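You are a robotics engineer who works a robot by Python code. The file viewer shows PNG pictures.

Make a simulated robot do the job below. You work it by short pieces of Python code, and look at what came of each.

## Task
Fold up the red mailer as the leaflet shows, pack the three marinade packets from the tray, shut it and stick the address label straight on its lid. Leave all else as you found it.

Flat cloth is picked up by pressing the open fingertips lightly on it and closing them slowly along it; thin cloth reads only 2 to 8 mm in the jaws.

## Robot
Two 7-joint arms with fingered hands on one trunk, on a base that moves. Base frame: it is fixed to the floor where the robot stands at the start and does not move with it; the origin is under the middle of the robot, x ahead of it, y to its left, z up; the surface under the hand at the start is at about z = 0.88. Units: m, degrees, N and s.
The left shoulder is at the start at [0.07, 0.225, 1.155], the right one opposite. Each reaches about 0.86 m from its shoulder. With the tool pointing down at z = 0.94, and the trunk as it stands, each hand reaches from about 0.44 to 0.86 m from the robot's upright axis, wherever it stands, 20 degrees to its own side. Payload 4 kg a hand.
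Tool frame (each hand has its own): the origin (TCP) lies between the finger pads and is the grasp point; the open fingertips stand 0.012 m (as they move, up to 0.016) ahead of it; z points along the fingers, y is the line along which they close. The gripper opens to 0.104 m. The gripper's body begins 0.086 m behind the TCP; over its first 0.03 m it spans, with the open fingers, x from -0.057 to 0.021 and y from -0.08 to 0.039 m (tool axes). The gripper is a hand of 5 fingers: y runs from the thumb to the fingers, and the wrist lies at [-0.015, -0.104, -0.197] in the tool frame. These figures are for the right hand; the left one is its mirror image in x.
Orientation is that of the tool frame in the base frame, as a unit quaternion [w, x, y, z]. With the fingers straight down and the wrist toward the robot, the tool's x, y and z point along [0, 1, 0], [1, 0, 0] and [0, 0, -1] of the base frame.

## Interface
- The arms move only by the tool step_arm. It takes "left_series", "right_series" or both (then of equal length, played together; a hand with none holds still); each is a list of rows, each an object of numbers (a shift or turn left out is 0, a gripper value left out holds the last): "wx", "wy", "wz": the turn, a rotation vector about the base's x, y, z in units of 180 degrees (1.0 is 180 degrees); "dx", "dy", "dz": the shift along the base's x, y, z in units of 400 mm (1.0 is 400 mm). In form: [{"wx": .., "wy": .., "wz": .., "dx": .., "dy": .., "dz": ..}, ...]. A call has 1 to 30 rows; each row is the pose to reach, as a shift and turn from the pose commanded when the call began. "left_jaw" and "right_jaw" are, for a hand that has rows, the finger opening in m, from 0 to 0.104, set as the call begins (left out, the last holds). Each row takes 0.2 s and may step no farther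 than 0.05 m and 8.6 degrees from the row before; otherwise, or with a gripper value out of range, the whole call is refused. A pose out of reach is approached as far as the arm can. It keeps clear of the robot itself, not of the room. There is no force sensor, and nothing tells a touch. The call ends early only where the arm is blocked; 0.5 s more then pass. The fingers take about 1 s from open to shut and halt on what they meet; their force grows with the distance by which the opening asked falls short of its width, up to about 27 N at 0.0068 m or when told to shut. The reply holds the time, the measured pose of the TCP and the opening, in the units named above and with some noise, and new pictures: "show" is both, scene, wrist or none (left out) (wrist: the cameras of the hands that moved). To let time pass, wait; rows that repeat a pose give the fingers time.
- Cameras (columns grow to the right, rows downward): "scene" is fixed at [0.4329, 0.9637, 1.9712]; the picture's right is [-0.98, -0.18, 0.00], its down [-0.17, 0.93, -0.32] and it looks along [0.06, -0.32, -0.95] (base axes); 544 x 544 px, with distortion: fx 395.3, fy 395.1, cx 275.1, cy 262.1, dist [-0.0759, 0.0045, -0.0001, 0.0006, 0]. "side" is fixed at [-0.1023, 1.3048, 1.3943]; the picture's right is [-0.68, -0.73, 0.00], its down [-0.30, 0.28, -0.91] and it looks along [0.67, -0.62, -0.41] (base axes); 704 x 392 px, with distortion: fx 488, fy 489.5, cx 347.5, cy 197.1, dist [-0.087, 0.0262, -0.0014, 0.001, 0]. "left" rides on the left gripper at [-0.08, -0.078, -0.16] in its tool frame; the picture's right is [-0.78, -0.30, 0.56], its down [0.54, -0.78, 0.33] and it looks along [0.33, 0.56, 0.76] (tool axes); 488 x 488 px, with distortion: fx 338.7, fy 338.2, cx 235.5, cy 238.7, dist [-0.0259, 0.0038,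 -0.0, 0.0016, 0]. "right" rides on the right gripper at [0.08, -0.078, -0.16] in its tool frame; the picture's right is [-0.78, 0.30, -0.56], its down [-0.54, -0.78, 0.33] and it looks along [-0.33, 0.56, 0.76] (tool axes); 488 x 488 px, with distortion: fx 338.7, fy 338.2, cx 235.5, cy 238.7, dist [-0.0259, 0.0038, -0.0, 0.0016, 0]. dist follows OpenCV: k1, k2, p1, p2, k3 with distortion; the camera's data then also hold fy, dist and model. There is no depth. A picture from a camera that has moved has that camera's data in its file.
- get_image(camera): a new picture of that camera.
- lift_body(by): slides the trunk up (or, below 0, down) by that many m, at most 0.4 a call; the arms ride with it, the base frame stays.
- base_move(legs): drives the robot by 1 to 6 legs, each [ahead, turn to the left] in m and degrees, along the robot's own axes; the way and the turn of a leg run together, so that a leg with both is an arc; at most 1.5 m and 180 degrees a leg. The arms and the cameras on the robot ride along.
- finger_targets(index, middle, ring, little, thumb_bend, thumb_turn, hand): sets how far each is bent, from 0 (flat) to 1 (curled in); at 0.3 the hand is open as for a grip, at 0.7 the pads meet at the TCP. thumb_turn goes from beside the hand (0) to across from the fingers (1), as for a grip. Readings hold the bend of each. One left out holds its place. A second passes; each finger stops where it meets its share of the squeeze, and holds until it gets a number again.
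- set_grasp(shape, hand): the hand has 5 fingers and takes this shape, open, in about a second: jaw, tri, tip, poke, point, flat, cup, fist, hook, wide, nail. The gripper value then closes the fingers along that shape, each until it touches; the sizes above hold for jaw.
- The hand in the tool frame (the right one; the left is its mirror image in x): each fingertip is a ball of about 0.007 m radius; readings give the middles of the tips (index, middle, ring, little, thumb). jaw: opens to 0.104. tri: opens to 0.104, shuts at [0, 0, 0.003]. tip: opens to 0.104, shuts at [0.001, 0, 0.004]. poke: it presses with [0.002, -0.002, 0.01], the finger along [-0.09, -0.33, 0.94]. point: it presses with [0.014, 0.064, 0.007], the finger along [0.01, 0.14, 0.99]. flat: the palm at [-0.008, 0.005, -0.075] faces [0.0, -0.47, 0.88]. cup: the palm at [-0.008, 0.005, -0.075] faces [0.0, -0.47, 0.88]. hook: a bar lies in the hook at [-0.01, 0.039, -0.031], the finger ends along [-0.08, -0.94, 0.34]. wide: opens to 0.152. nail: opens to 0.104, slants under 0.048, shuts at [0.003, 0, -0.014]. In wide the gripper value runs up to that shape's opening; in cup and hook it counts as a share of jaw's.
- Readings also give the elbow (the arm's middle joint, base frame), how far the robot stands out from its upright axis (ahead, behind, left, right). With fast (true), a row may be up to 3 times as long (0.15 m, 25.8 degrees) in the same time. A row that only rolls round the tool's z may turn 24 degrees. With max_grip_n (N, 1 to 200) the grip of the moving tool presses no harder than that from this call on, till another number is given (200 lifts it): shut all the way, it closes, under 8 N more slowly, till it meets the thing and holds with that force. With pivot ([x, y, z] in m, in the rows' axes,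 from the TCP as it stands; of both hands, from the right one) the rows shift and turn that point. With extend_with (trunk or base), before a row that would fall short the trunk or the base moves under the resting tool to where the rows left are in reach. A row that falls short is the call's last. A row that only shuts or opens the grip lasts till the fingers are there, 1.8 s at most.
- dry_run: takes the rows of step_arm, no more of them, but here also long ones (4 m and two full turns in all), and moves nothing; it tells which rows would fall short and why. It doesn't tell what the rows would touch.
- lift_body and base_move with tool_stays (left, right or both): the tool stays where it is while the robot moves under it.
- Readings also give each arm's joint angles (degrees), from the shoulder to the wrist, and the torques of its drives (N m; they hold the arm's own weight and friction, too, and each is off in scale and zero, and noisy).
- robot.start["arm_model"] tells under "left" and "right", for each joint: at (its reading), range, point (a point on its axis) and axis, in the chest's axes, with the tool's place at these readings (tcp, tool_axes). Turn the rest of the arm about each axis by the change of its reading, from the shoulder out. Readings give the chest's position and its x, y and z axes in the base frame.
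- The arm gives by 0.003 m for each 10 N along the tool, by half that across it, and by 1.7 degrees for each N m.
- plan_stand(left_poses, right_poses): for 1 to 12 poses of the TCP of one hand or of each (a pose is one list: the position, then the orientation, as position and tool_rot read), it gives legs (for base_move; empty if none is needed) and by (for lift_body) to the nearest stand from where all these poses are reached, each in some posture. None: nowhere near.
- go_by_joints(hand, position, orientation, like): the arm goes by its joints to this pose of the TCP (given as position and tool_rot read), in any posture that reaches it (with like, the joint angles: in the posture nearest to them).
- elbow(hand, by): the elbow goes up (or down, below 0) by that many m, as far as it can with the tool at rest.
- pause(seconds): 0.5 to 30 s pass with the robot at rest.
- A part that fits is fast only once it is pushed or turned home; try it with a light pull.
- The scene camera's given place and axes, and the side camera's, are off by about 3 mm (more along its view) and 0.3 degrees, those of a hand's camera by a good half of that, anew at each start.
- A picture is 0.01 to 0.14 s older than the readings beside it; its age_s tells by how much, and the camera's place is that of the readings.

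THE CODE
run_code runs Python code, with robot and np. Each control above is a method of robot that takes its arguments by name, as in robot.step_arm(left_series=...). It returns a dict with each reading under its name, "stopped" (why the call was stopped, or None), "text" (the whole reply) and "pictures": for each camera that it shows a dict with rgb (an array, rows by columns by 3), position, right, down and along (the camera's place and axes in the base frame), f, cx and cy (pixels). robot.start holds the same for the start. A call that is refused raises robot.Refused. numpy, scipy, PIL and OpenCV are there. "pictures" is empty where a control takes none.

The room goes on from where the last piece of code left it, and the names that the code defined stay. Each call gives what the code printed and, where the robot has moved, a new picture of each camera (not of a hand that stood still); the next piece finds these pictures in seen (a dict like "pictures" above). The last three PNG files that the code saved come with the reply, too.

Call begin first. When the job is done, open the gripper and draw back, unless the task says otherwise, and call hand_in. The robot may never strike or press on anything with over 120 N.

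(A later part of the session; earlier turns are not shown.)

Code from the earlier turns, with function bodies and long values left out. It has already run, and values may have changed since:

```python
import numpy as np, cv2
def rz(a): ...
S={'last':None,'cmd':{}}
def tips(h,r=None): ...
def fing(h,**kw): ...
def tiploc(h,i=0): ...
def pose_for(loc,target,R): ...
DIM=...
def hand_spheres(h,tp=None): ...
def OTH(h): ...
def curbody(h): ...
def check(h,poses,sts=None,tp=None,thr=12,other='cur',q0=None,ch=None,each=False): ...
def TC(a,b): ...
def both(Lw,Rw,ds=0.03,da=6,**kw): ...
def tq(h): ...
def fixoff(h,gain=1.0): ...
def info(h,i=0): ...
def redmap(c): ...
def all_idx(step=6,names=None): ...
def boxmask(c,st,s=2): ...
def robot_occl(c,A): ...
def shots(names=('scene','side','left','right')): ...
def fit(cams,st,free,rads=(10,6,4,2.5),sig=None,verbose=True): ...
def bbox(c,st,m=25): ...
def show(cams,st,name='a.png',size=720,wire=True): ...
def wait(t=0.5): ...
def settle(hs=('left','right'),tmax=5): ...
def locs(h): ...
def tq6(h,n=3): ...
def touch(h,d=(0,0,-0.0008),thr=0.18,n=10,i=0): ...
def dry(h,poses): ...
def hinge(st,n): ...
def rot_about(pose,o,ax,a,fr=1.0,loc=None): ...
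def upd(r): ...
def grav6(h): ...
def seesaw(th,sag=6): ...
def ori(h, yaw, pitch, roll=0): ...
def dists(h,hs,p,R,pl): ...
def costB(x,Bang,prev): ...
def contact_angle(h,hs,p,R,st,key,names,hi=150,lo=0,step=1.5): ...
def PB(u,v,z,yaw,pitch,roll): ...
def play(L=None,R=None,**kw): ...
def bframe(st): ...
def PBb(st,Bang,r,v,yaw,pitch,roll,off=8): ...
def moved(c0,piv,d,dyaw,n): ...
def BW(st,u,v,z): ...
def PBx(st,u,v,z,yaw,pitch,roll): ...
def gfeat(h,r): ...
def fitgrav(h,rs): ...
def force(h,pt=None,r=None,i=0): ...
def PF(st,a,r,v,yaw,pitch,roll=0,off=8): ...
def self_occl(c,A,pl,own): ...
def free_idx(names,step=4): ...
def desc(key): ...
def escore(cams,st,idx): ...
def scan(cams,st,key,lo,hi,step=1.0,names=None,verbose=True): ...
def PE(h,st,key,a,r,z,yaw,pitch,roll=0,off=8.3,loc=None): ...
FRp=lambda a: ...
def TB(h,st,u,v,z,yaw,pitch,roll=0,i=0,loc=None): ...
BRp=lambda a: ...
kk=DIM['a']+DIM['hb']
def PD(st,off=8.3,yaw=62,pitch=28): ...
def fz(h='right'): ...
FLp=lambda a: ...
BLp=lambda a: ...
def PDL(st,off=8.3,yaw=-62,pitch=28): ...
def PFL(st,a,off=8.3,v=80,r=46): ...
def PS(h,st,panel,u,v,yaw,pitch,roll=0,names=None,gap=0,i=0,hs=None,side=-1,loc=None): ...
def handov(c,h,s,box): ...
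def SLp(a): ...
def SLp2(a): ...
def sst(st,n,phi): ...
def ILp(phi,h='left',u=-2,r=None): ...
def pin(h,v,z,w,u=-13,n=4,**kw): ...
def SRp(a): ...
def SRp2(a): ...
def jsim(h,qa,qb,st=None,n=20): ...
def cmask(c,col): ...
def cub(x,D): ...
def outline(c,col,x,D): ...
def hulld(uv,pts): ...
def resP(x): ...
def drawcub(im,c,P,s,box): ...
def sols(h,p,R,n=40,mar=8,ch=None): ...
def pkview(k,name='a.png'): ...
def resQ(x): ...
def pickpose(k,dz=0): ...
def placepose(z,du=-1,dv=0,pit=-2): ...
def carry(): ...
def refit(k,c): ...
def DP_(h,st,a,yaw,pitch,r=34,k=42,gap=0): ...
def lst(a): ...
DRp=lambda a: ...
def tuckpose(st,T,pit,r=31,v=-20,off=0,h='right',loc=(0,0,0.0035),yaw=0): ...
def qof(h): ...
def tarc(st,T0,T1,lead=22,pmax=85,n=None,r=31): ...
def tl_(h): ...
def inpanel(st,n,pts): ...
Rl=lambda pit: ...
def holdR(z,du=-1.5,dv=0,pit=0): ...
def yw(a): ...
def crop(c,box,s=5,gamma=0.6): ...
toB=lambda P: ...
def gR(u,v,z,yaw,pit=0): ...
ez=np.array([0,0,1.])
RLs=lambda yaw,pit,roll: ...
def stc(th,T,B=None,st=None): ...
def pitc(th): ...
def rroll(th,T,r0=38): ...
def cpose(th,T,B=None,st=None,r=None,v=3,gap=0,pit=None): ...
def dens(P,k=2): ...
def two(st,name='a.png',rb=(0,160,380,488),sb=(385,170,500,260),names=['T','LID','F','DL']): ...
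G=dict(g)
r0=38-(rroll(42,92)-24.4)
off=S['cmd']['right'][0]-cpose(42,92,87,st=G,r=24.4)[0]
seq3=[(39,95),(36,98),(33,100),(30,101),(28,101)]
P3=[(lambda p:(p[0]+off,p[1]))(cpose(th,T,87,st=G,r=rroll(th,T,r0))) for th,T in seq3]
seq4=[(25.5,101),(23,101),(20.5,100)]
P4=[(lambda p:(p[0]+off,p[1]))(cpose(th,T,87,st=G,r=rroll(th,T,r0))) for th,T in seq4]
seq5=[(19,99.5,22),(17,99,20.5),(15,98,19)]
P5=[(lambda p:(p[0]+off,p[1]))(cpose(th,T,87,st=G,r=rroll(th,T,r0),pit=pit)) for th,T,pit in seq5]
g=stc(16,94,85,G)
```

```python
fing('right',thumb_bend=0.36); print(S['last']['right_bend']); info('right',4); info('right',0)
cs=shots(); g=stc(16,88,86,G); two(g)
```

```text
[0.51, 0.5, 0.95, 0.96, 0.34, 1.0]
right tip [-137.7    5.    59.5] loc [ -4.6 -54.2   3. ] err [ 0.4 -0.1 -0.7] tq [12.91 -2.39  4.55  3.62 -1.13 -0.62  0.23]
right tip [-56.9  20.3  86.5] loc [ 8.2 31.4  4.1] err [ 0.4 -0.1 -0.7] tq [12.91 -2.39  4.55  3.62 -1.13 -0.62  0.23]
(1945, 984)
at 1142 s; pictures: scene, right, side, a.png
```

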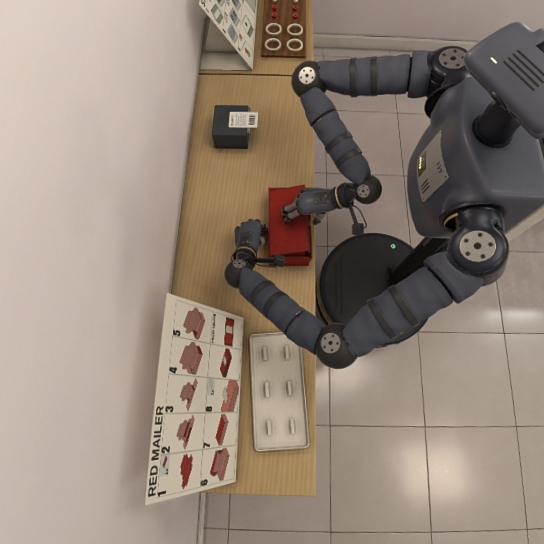

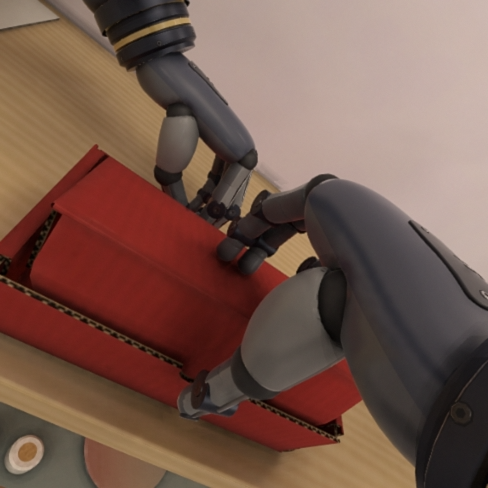

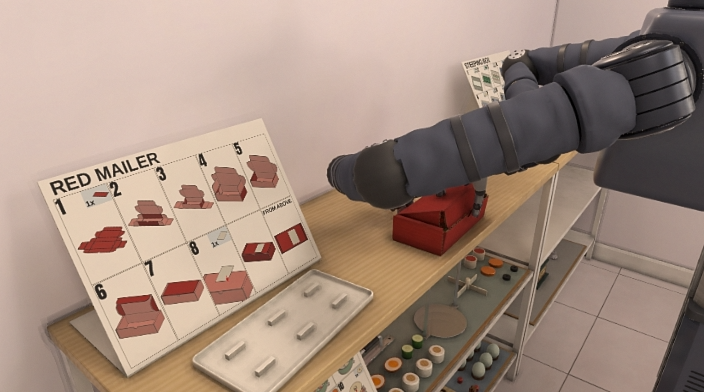

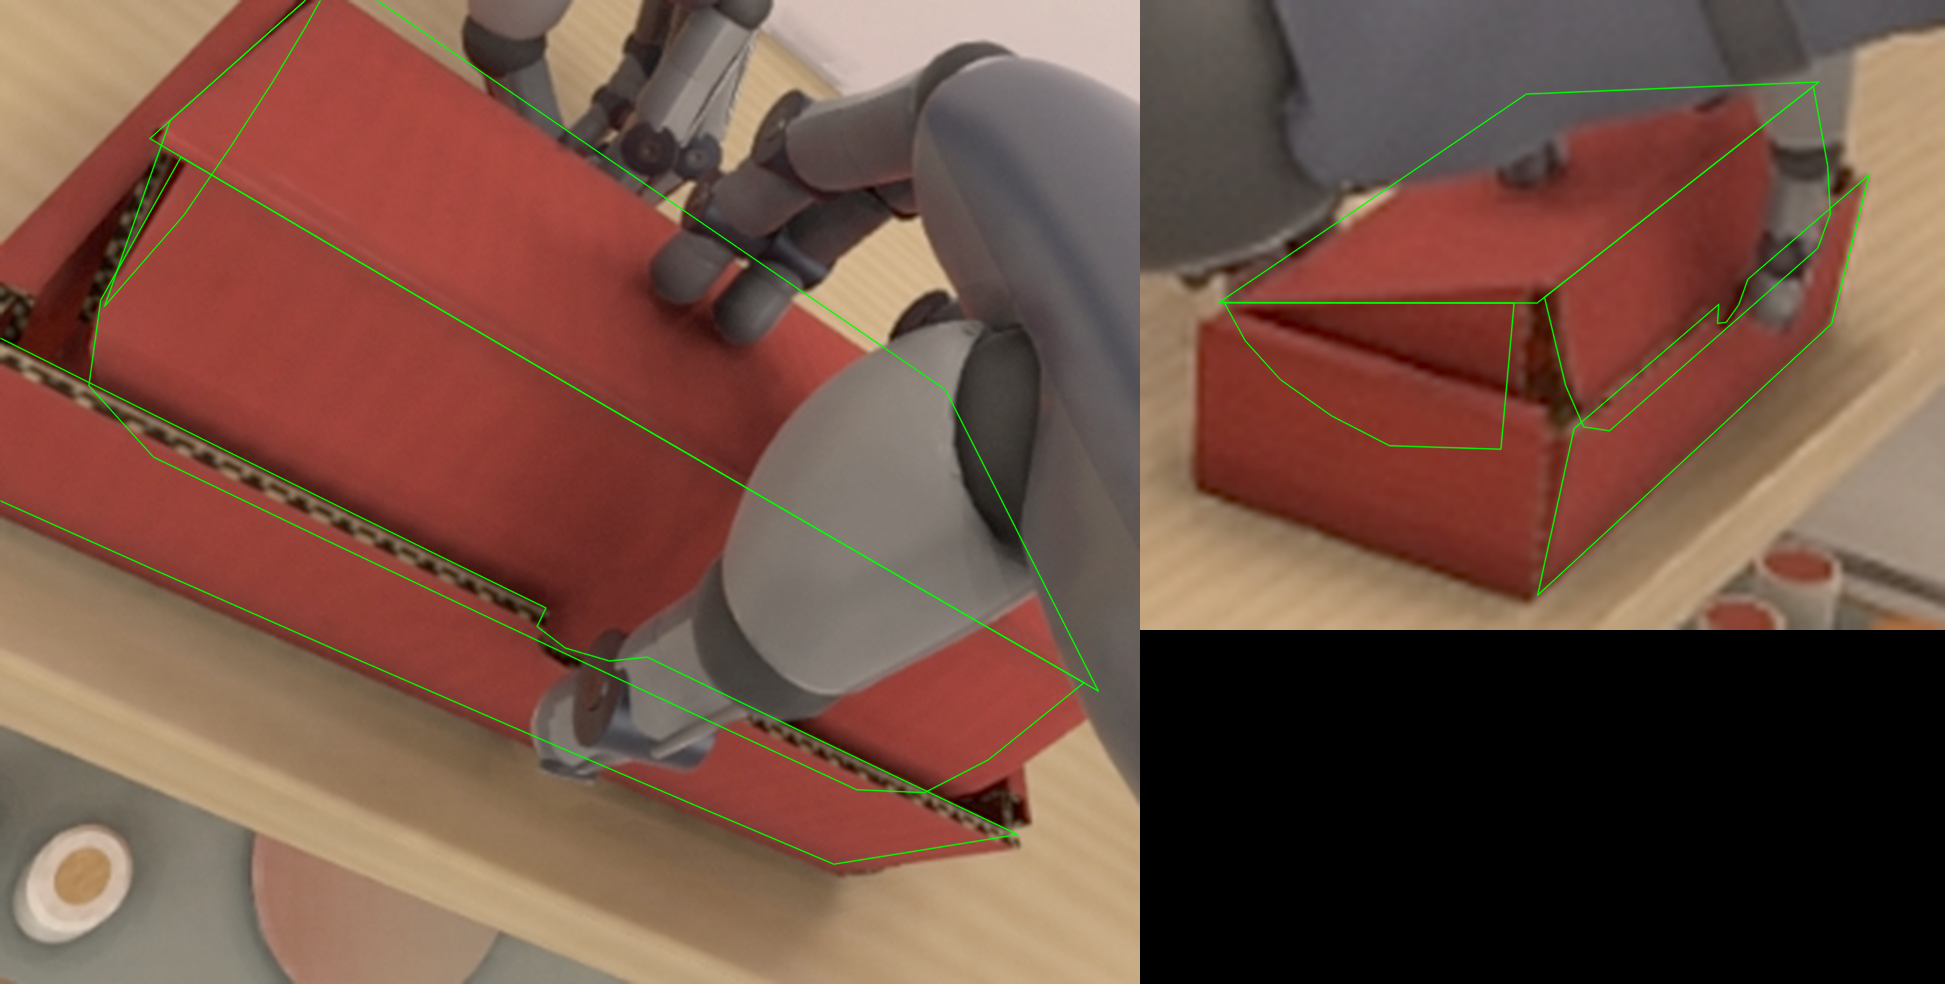

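```python
hsR=hand_spheres('right'); c0=S['cmd']['right']; lcI=tiploc('right',0); t0=c0[0]+c0[1]@lcI
Rb,tb=bframe(G); eu=Rb[:,0]; ev=Rb[:,1]
def press(du,dz,pit):
    R_=rz(G['yaw'])@ori('right',0,pit); return (pose_for(lcI,t0+eu*du/1000+ez*dz/1000,R_),R_)
P6=[press(-1.8,-4,18),press(-3.3,-8,17),press(-4.6,-12,16),press(-5.6,-16,15),press(-6.2,-19,14)]
_=check('right',P6,[stc(th,88,87,dict(G,F=82)) for th in (13,9,5,2,0)],thr=25); dry('right',P6)
play(R=dens(P6[:3],2)); info('right',0); info('left')
cs=shots(); g=stc(6,88,87,G); two(g)
```

```text
right ik 0.0001 q [  78   10 -116  126   19 -102  121] {'F': (8.0, 'tT', 0), 'LID': (-0.5, 'iT', 4), 'T': (14.0, 'tT', 0)}
dry: every row is in reach
right fingertips at the last pose, as now bent (base frame): [[0.465, 0.494, 0.947], [0.469, 0.478, 0.948], [0.421, 0.453, 0.995], [0.42, 0.441, 1.002], [0.386, 0.468, 0.928]]
right p [-92.1  12.1  73. ] err [0.8 1.  2.5] ang [ 0.3 -0.8 -0. ] w 0.072 q [  78   10 -116  126   17 -104  121]
right tip [-60.4  21.9  78.5] loc [ 8.8 32.3  4. ] err [0.8 1.  2.5] tq [10.53 -1.77  3.15  3.39  0.03 -0.25  0.16]
left tip [ 3.  27.5 22.7] loc [-6.2  2.9  3.7] err [ 0.1 -0.1 -0.2] tq [20.48  2.67  3.6   1.85  1.19 -0.06 -0.1 ]
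(1945, 984)
at 1144 s; pictures: scene, right, side, a.png
```

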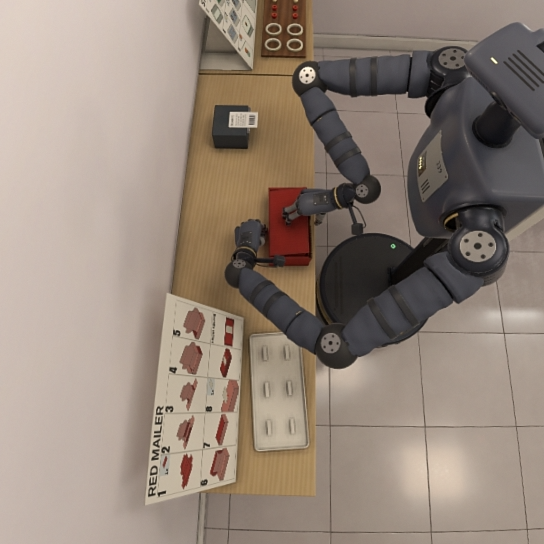

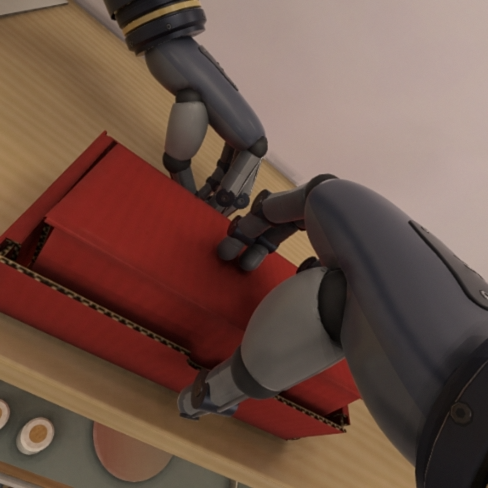

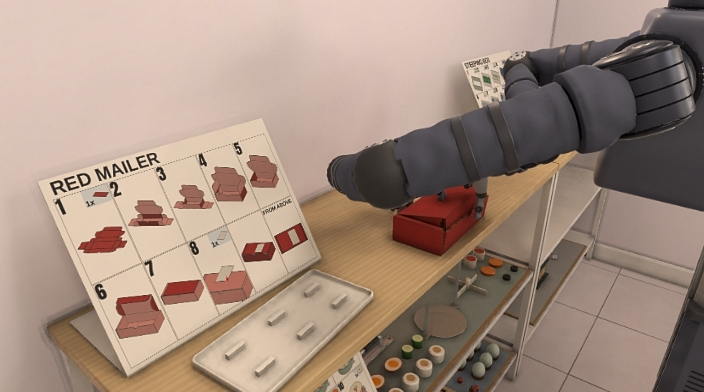

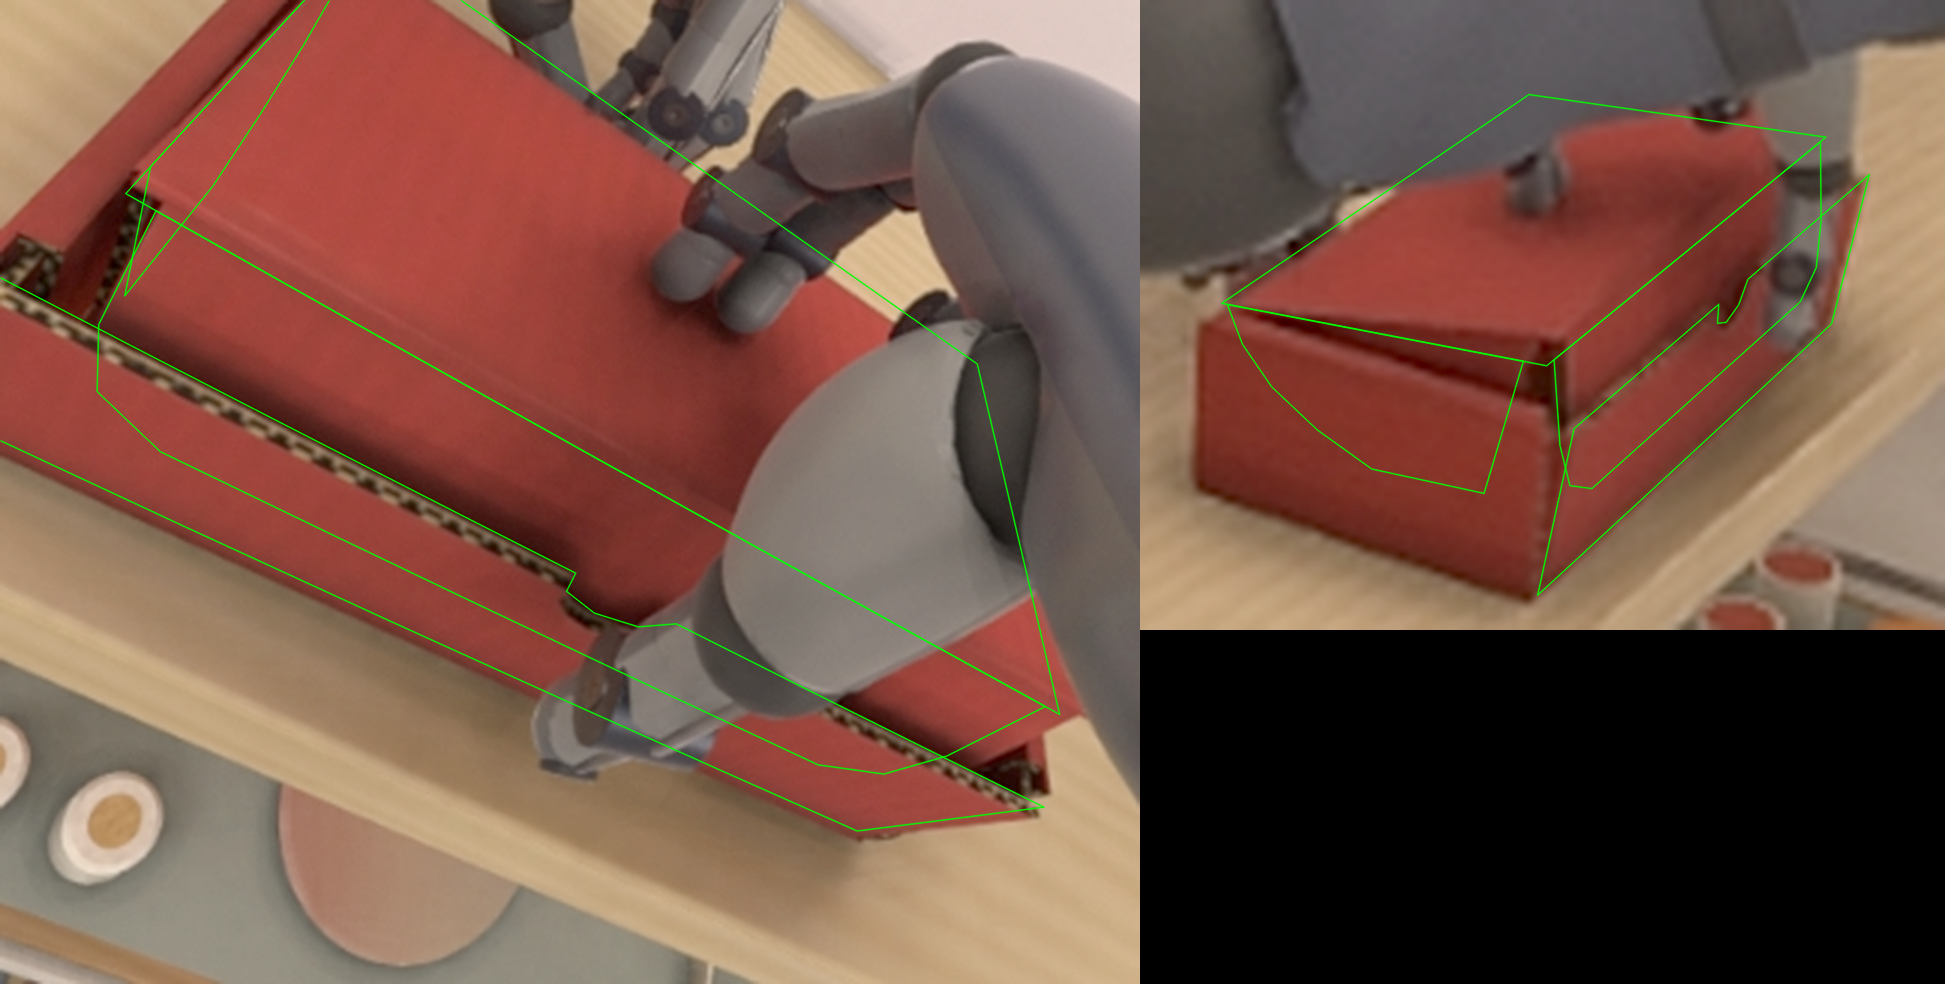

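```python
for du,dz,pit in ((-5.8,-16,15),(-6.8,-19.5,14),(-7.3,-22.5,14)):
    play(R=dens([press(du,dz,pit)],2),quiet=True); info('right',0)
cs=shots(); g=stc(0,88,87,G); two(g,rb=(0,100,380,460))
```

```text
right tip [-62.5  23.   73.5] loc [ 8.8 32.3  4. ] err [-0.2  2.2  1.6] tq [10.46 -2.04  3.39  4.22 -0.13 -0.21  0.21]
right tip [-62.6  22.6  69. ] loc [ 8.8 32.3  4. ] err [0.7 1.7 0.5] tq [10.9  -3.14  3.65  3.85 -0.37 -0.24  0.25]
right tip [-61.8  23.1  66.4] loc [ 8.8 32.3  4. ] err [2.  2.2 0.9] tq [10.84 -3.29  3.48  3.96 -0.49 -0.19  0.25]
(1945, 1080)
at 1146 s; pictures: scene, right, side, a.png
```

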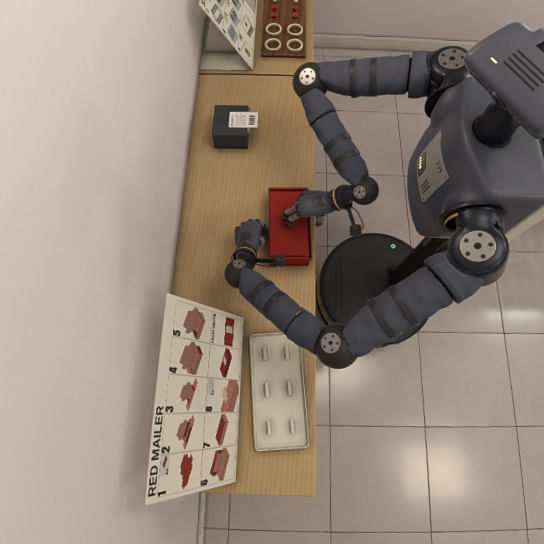

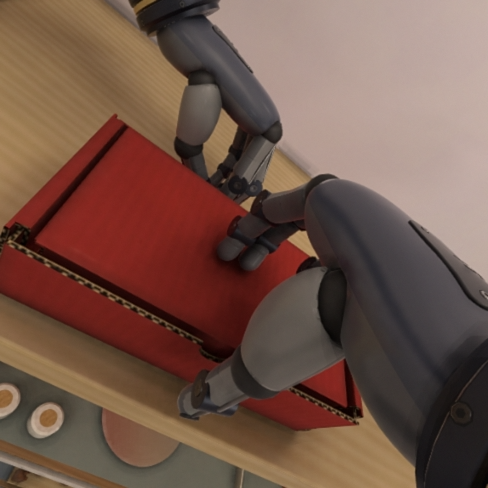

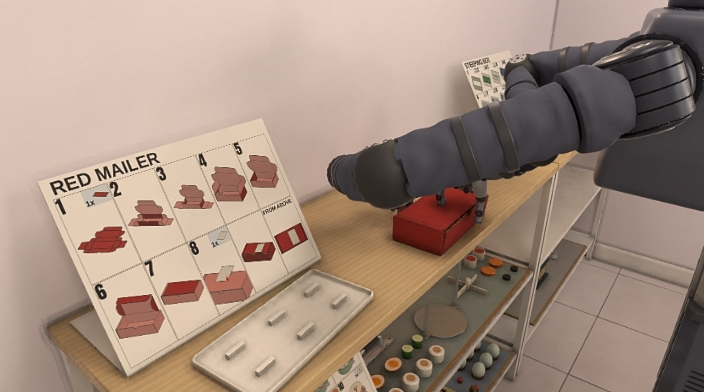

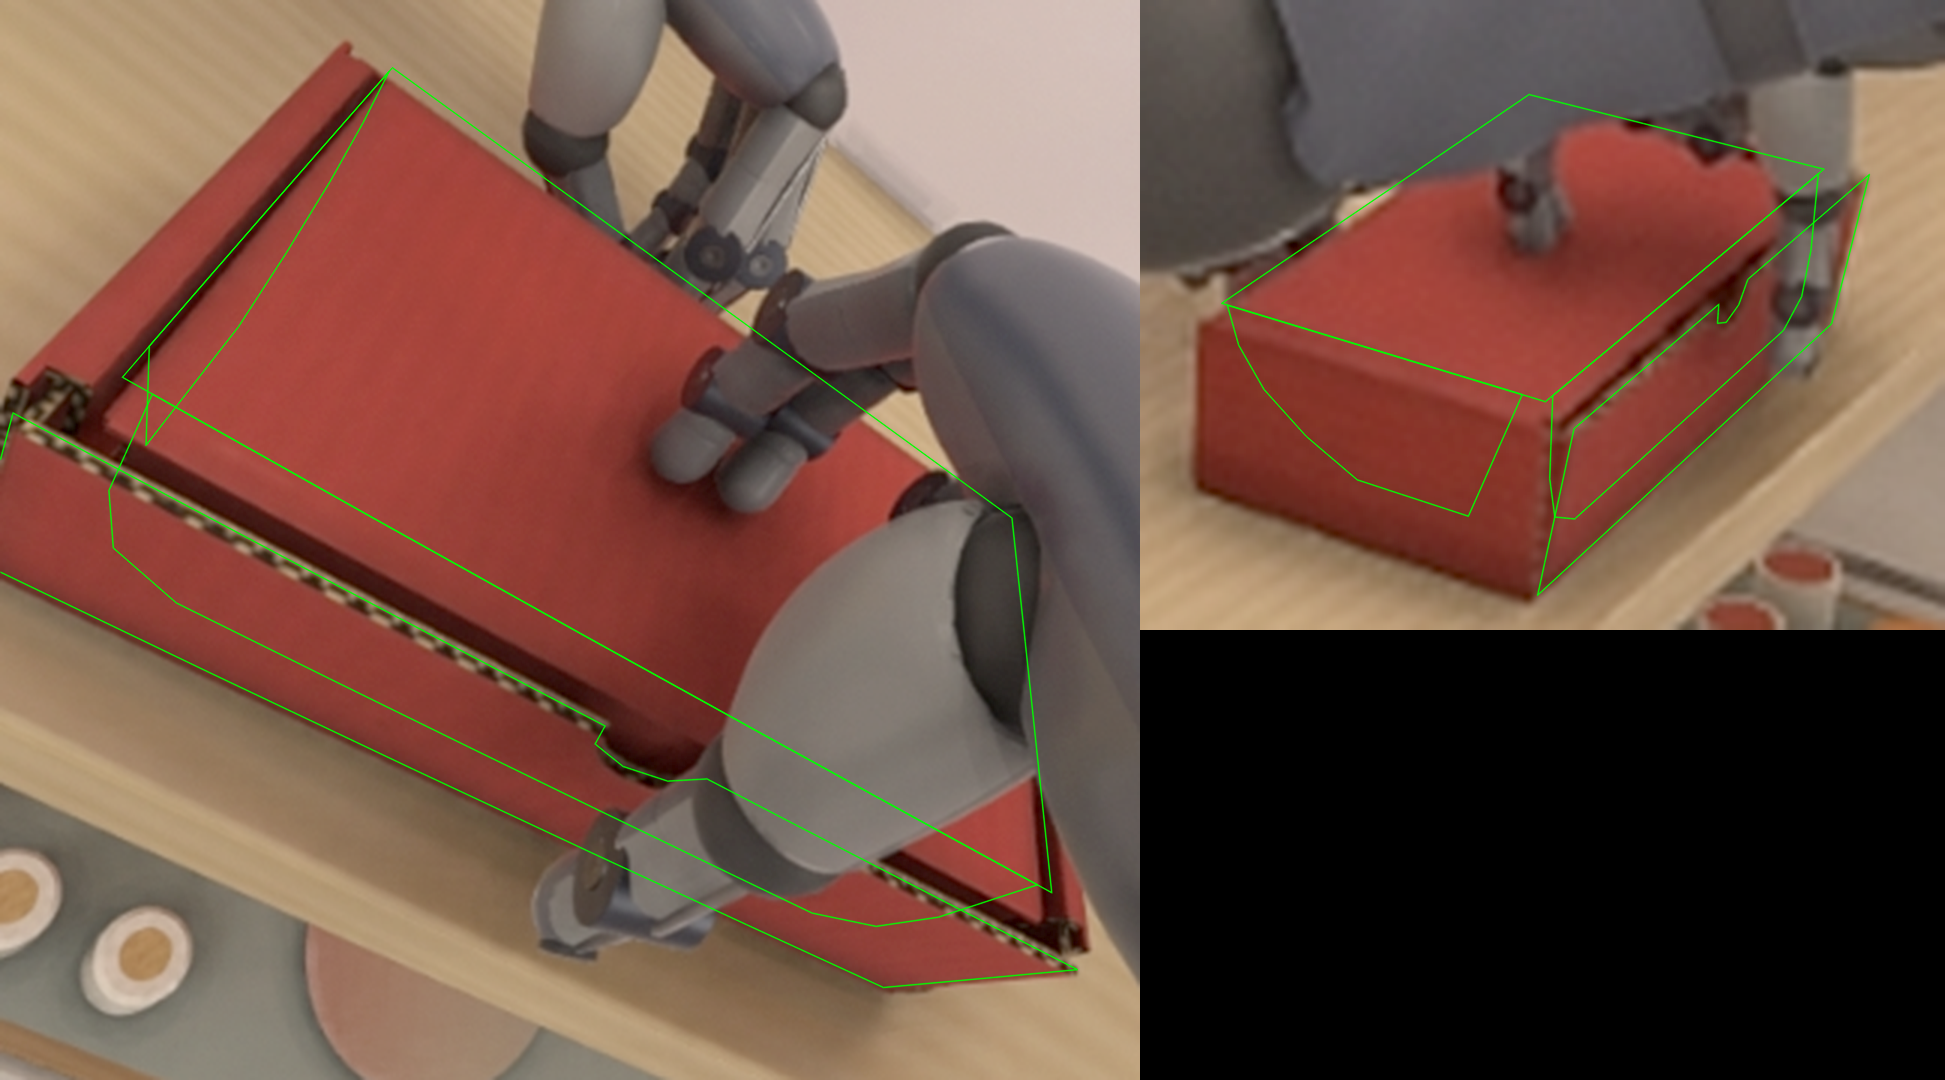

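```python
play(R=dens([press(-7.5,-24.5,14)],2),quiet=True); info('right',0)
for tb_ in (0.41,0.44,0.47):
    fing('right',thumb_bend=tb_); print(S['last']['right_bend'],toB(tips('right'))[[0,4]].tolist(),tq('right').round(2),tq('left').round(2))
cs=shots(); g=stc(-2,88,89,dict(G,F=88)); two(g,rb=(0,100,380,460))
```

```text
right tip [-62.9  22.4  65.7] loc [ 8.8 32.3  4. ] err [1.1 1.6 2.2] tq [ 9.87 -1.71  2.63  4.21 -0.03 -0.15  0.26]
[0.51, 0.48, 0.95, 0.96, 0.42, 1.0] [[0.7, 13.7, 65.8], [-73.9, 2.7, 47.1]] [10.76 -2.66  3.33  3.85  0.03 -0.19  0.22] [20.34  2.55  3.68  1.84  1.2  -0.1  -0.07]
[0.51, 0.48, 0.95, 0.96, 0.45, 1.0] [[0.7, 13.7, 65.8], [-71.2, 3.9, 48.1]] [10.53 -2.49  3.03  3.94  0.02 -0.16  0.18] [20.23  2.6   3.61  1.84  1.2  -0.08 -0.1 ]
[0.51, 0.48, 0.95, 0.96, 0.45, 1.0] [[0.3, 13.7, 65.6], [-68.2, 3.9, 48.1]] [10.71 -1.93  3.06  4.2  -0.07 -0.23  0.22] [20.41  2.48  3.64  1.82  1.23 -0.1  -0.1 ]
(1945, 1080)
at 1150 s; pictures: scene, right, side, a.png
```

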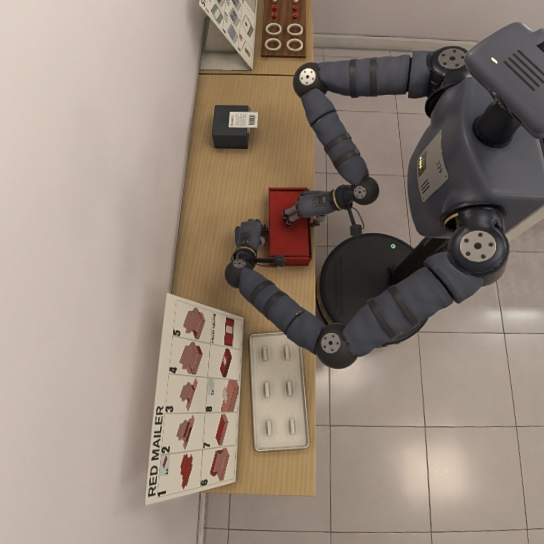

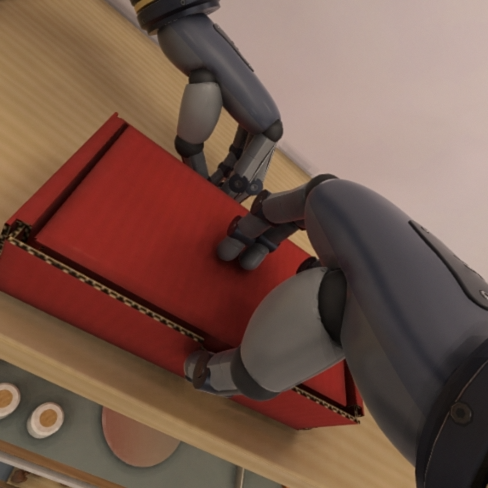

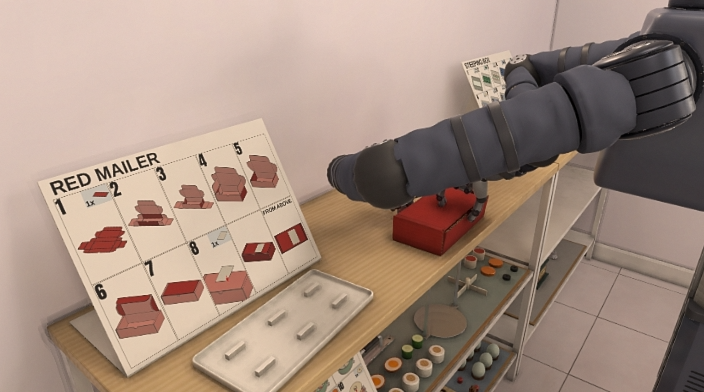

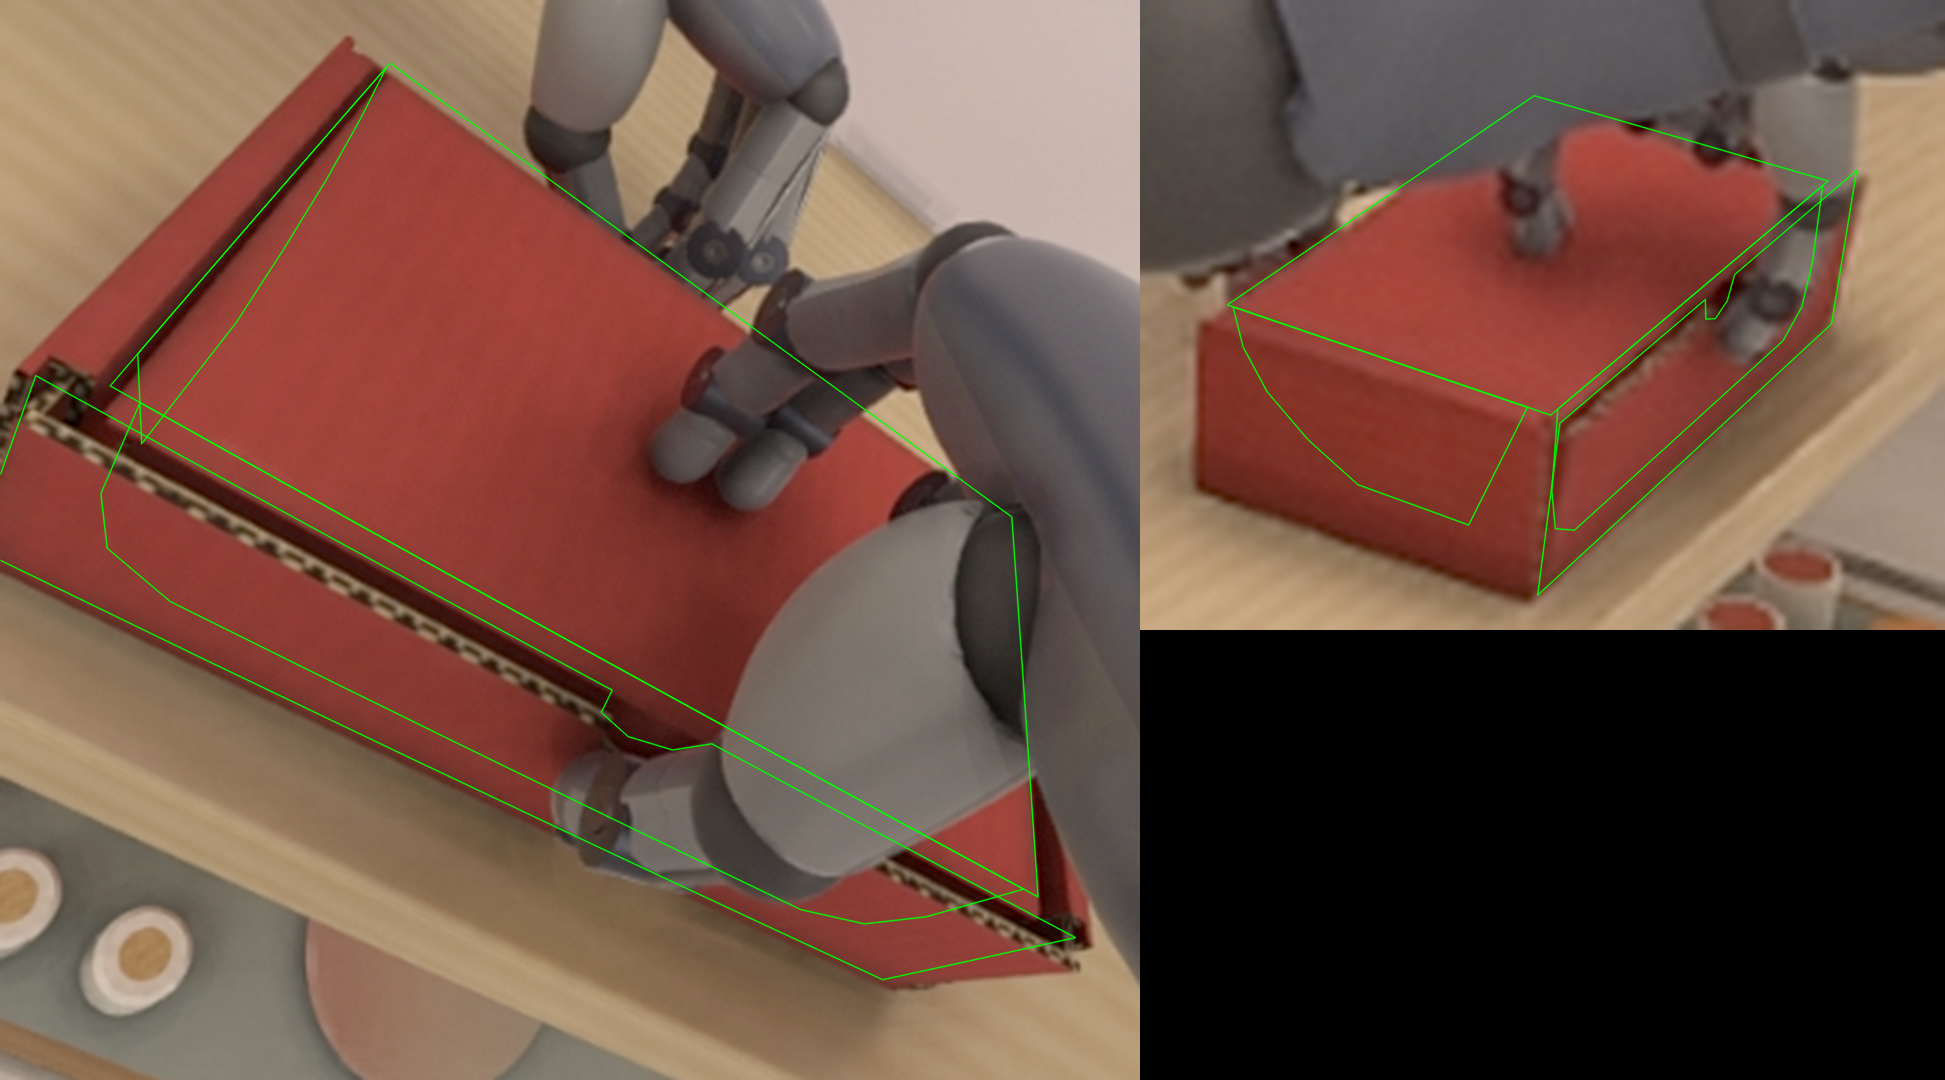

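```python
for tb_ in (0.50,0.53):
    fing('right',thumb_bend=tb_); print(S['last']['right_bend'],toB(tips('right'))[[0,4]].tolist(),tq('right').round(2),tq('left').round(2))
cs=shots(); g=stc(-2,88,89,dict(G,F=90)); two(g,rb=(0,100,380,460))
```

```text
[0.51, 0.48, 0.95, 0.96, 0.5, 1.0] [[0.3, 13.7, 65.6], [-65.1, 6.1, 51.0]] [11.03 -2.36  2.84  3.88 -0.1  -0.25  0.27] [20.16  2.54  3.64  2.1   1.23 -0.06 -0.09]
[0.51, 0.47, 0.95, 0.96, 0.55, 1.0] [[-2.2, 13.3, 64.8], [-61.2, 4.8, 49.7]] [12.6  -1.52  4.19  2.71 -0.9  -0.41  0.22] [20.18  1.93  3.55  2.45  1.36 -0.32  0.  ]
(1945, 1080)
at 1152 s; pictures: scene, right, side, a.png
```

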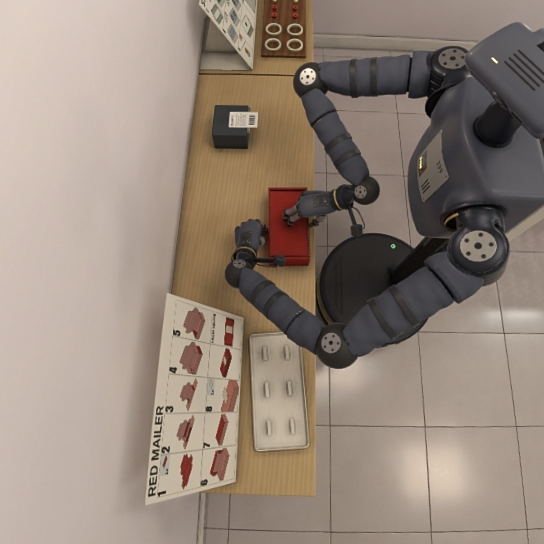

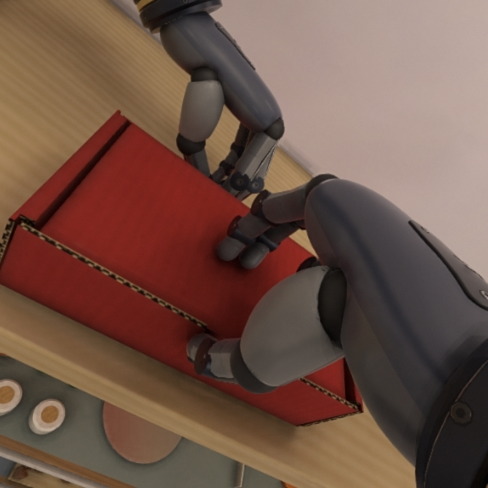

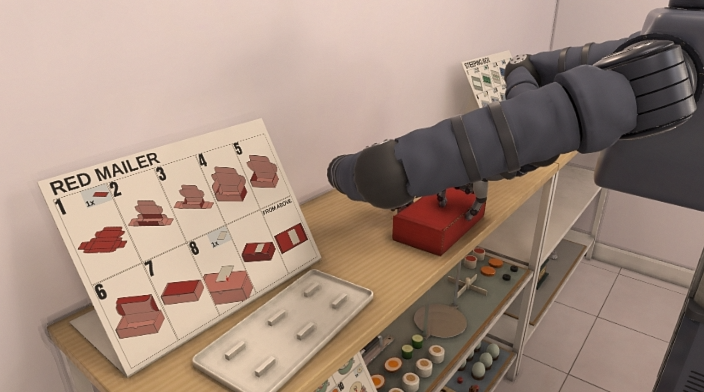

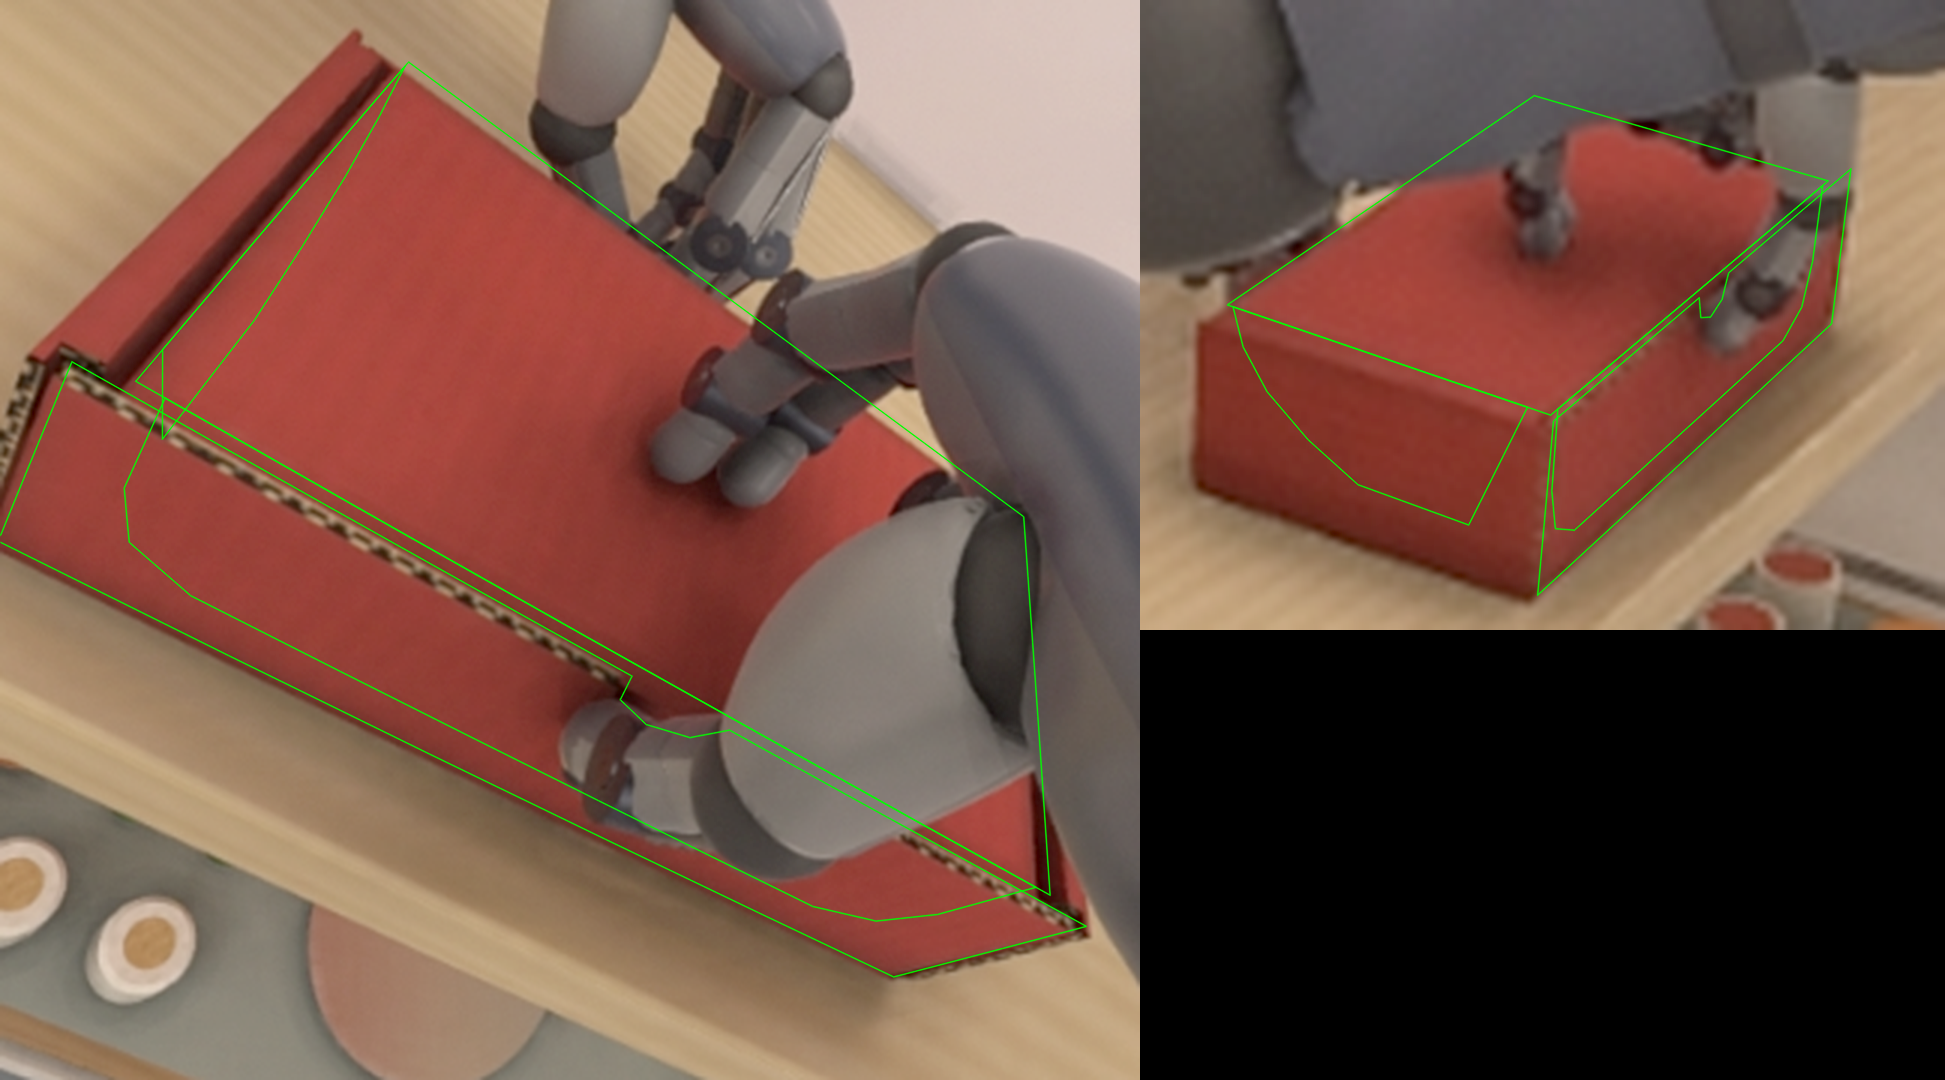

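```python
wait(30)
fing('right',thumb_bend=0.40); info('right',0)
for dz in (-21,-17,-13):
    play(R=dens([press(-7.5,dz,14)],2),quiet=True); info('right',0)
wait(1)
cs=shots(); g=stc(0,88,89,dict(G,F=88)); two(g,rb=(0,100,380,460))
```

```text
right tip [-64.7  22.   65.1] loc [ 8.8 32.3  4. ] err [-0.7  1.1  1.7] tq [11.85 -2.75  3.69  3.41 -0.61 -0.47  0.21]
right tip [-63.8  21.5  66.3] loc [ 8.8 32.3  4. ] err [ 0.1  0.6 -0.3] tq [13.13 -1.97  4.71  3.95 -1.1  -0.68  0.24]
right tip [-64.2  21.5  69.4] loc [ 8.8 32.3  4. ] err [-0.2  0.6 -1.3] tq [12.72 -2.97  4.59  4.   -1.23 -0.81  0.28]
right tip [-65.2  20.7  74.2] loc [ 8.8 32.3  4. ] err [-1.2 -0.2 -0.5] tq [13.44 -2.93  5.25  4.02 -1.05 -0.7   0.24]
(1945, 1080)
at 1187 s; pictures: scene, right, side, a.png
```

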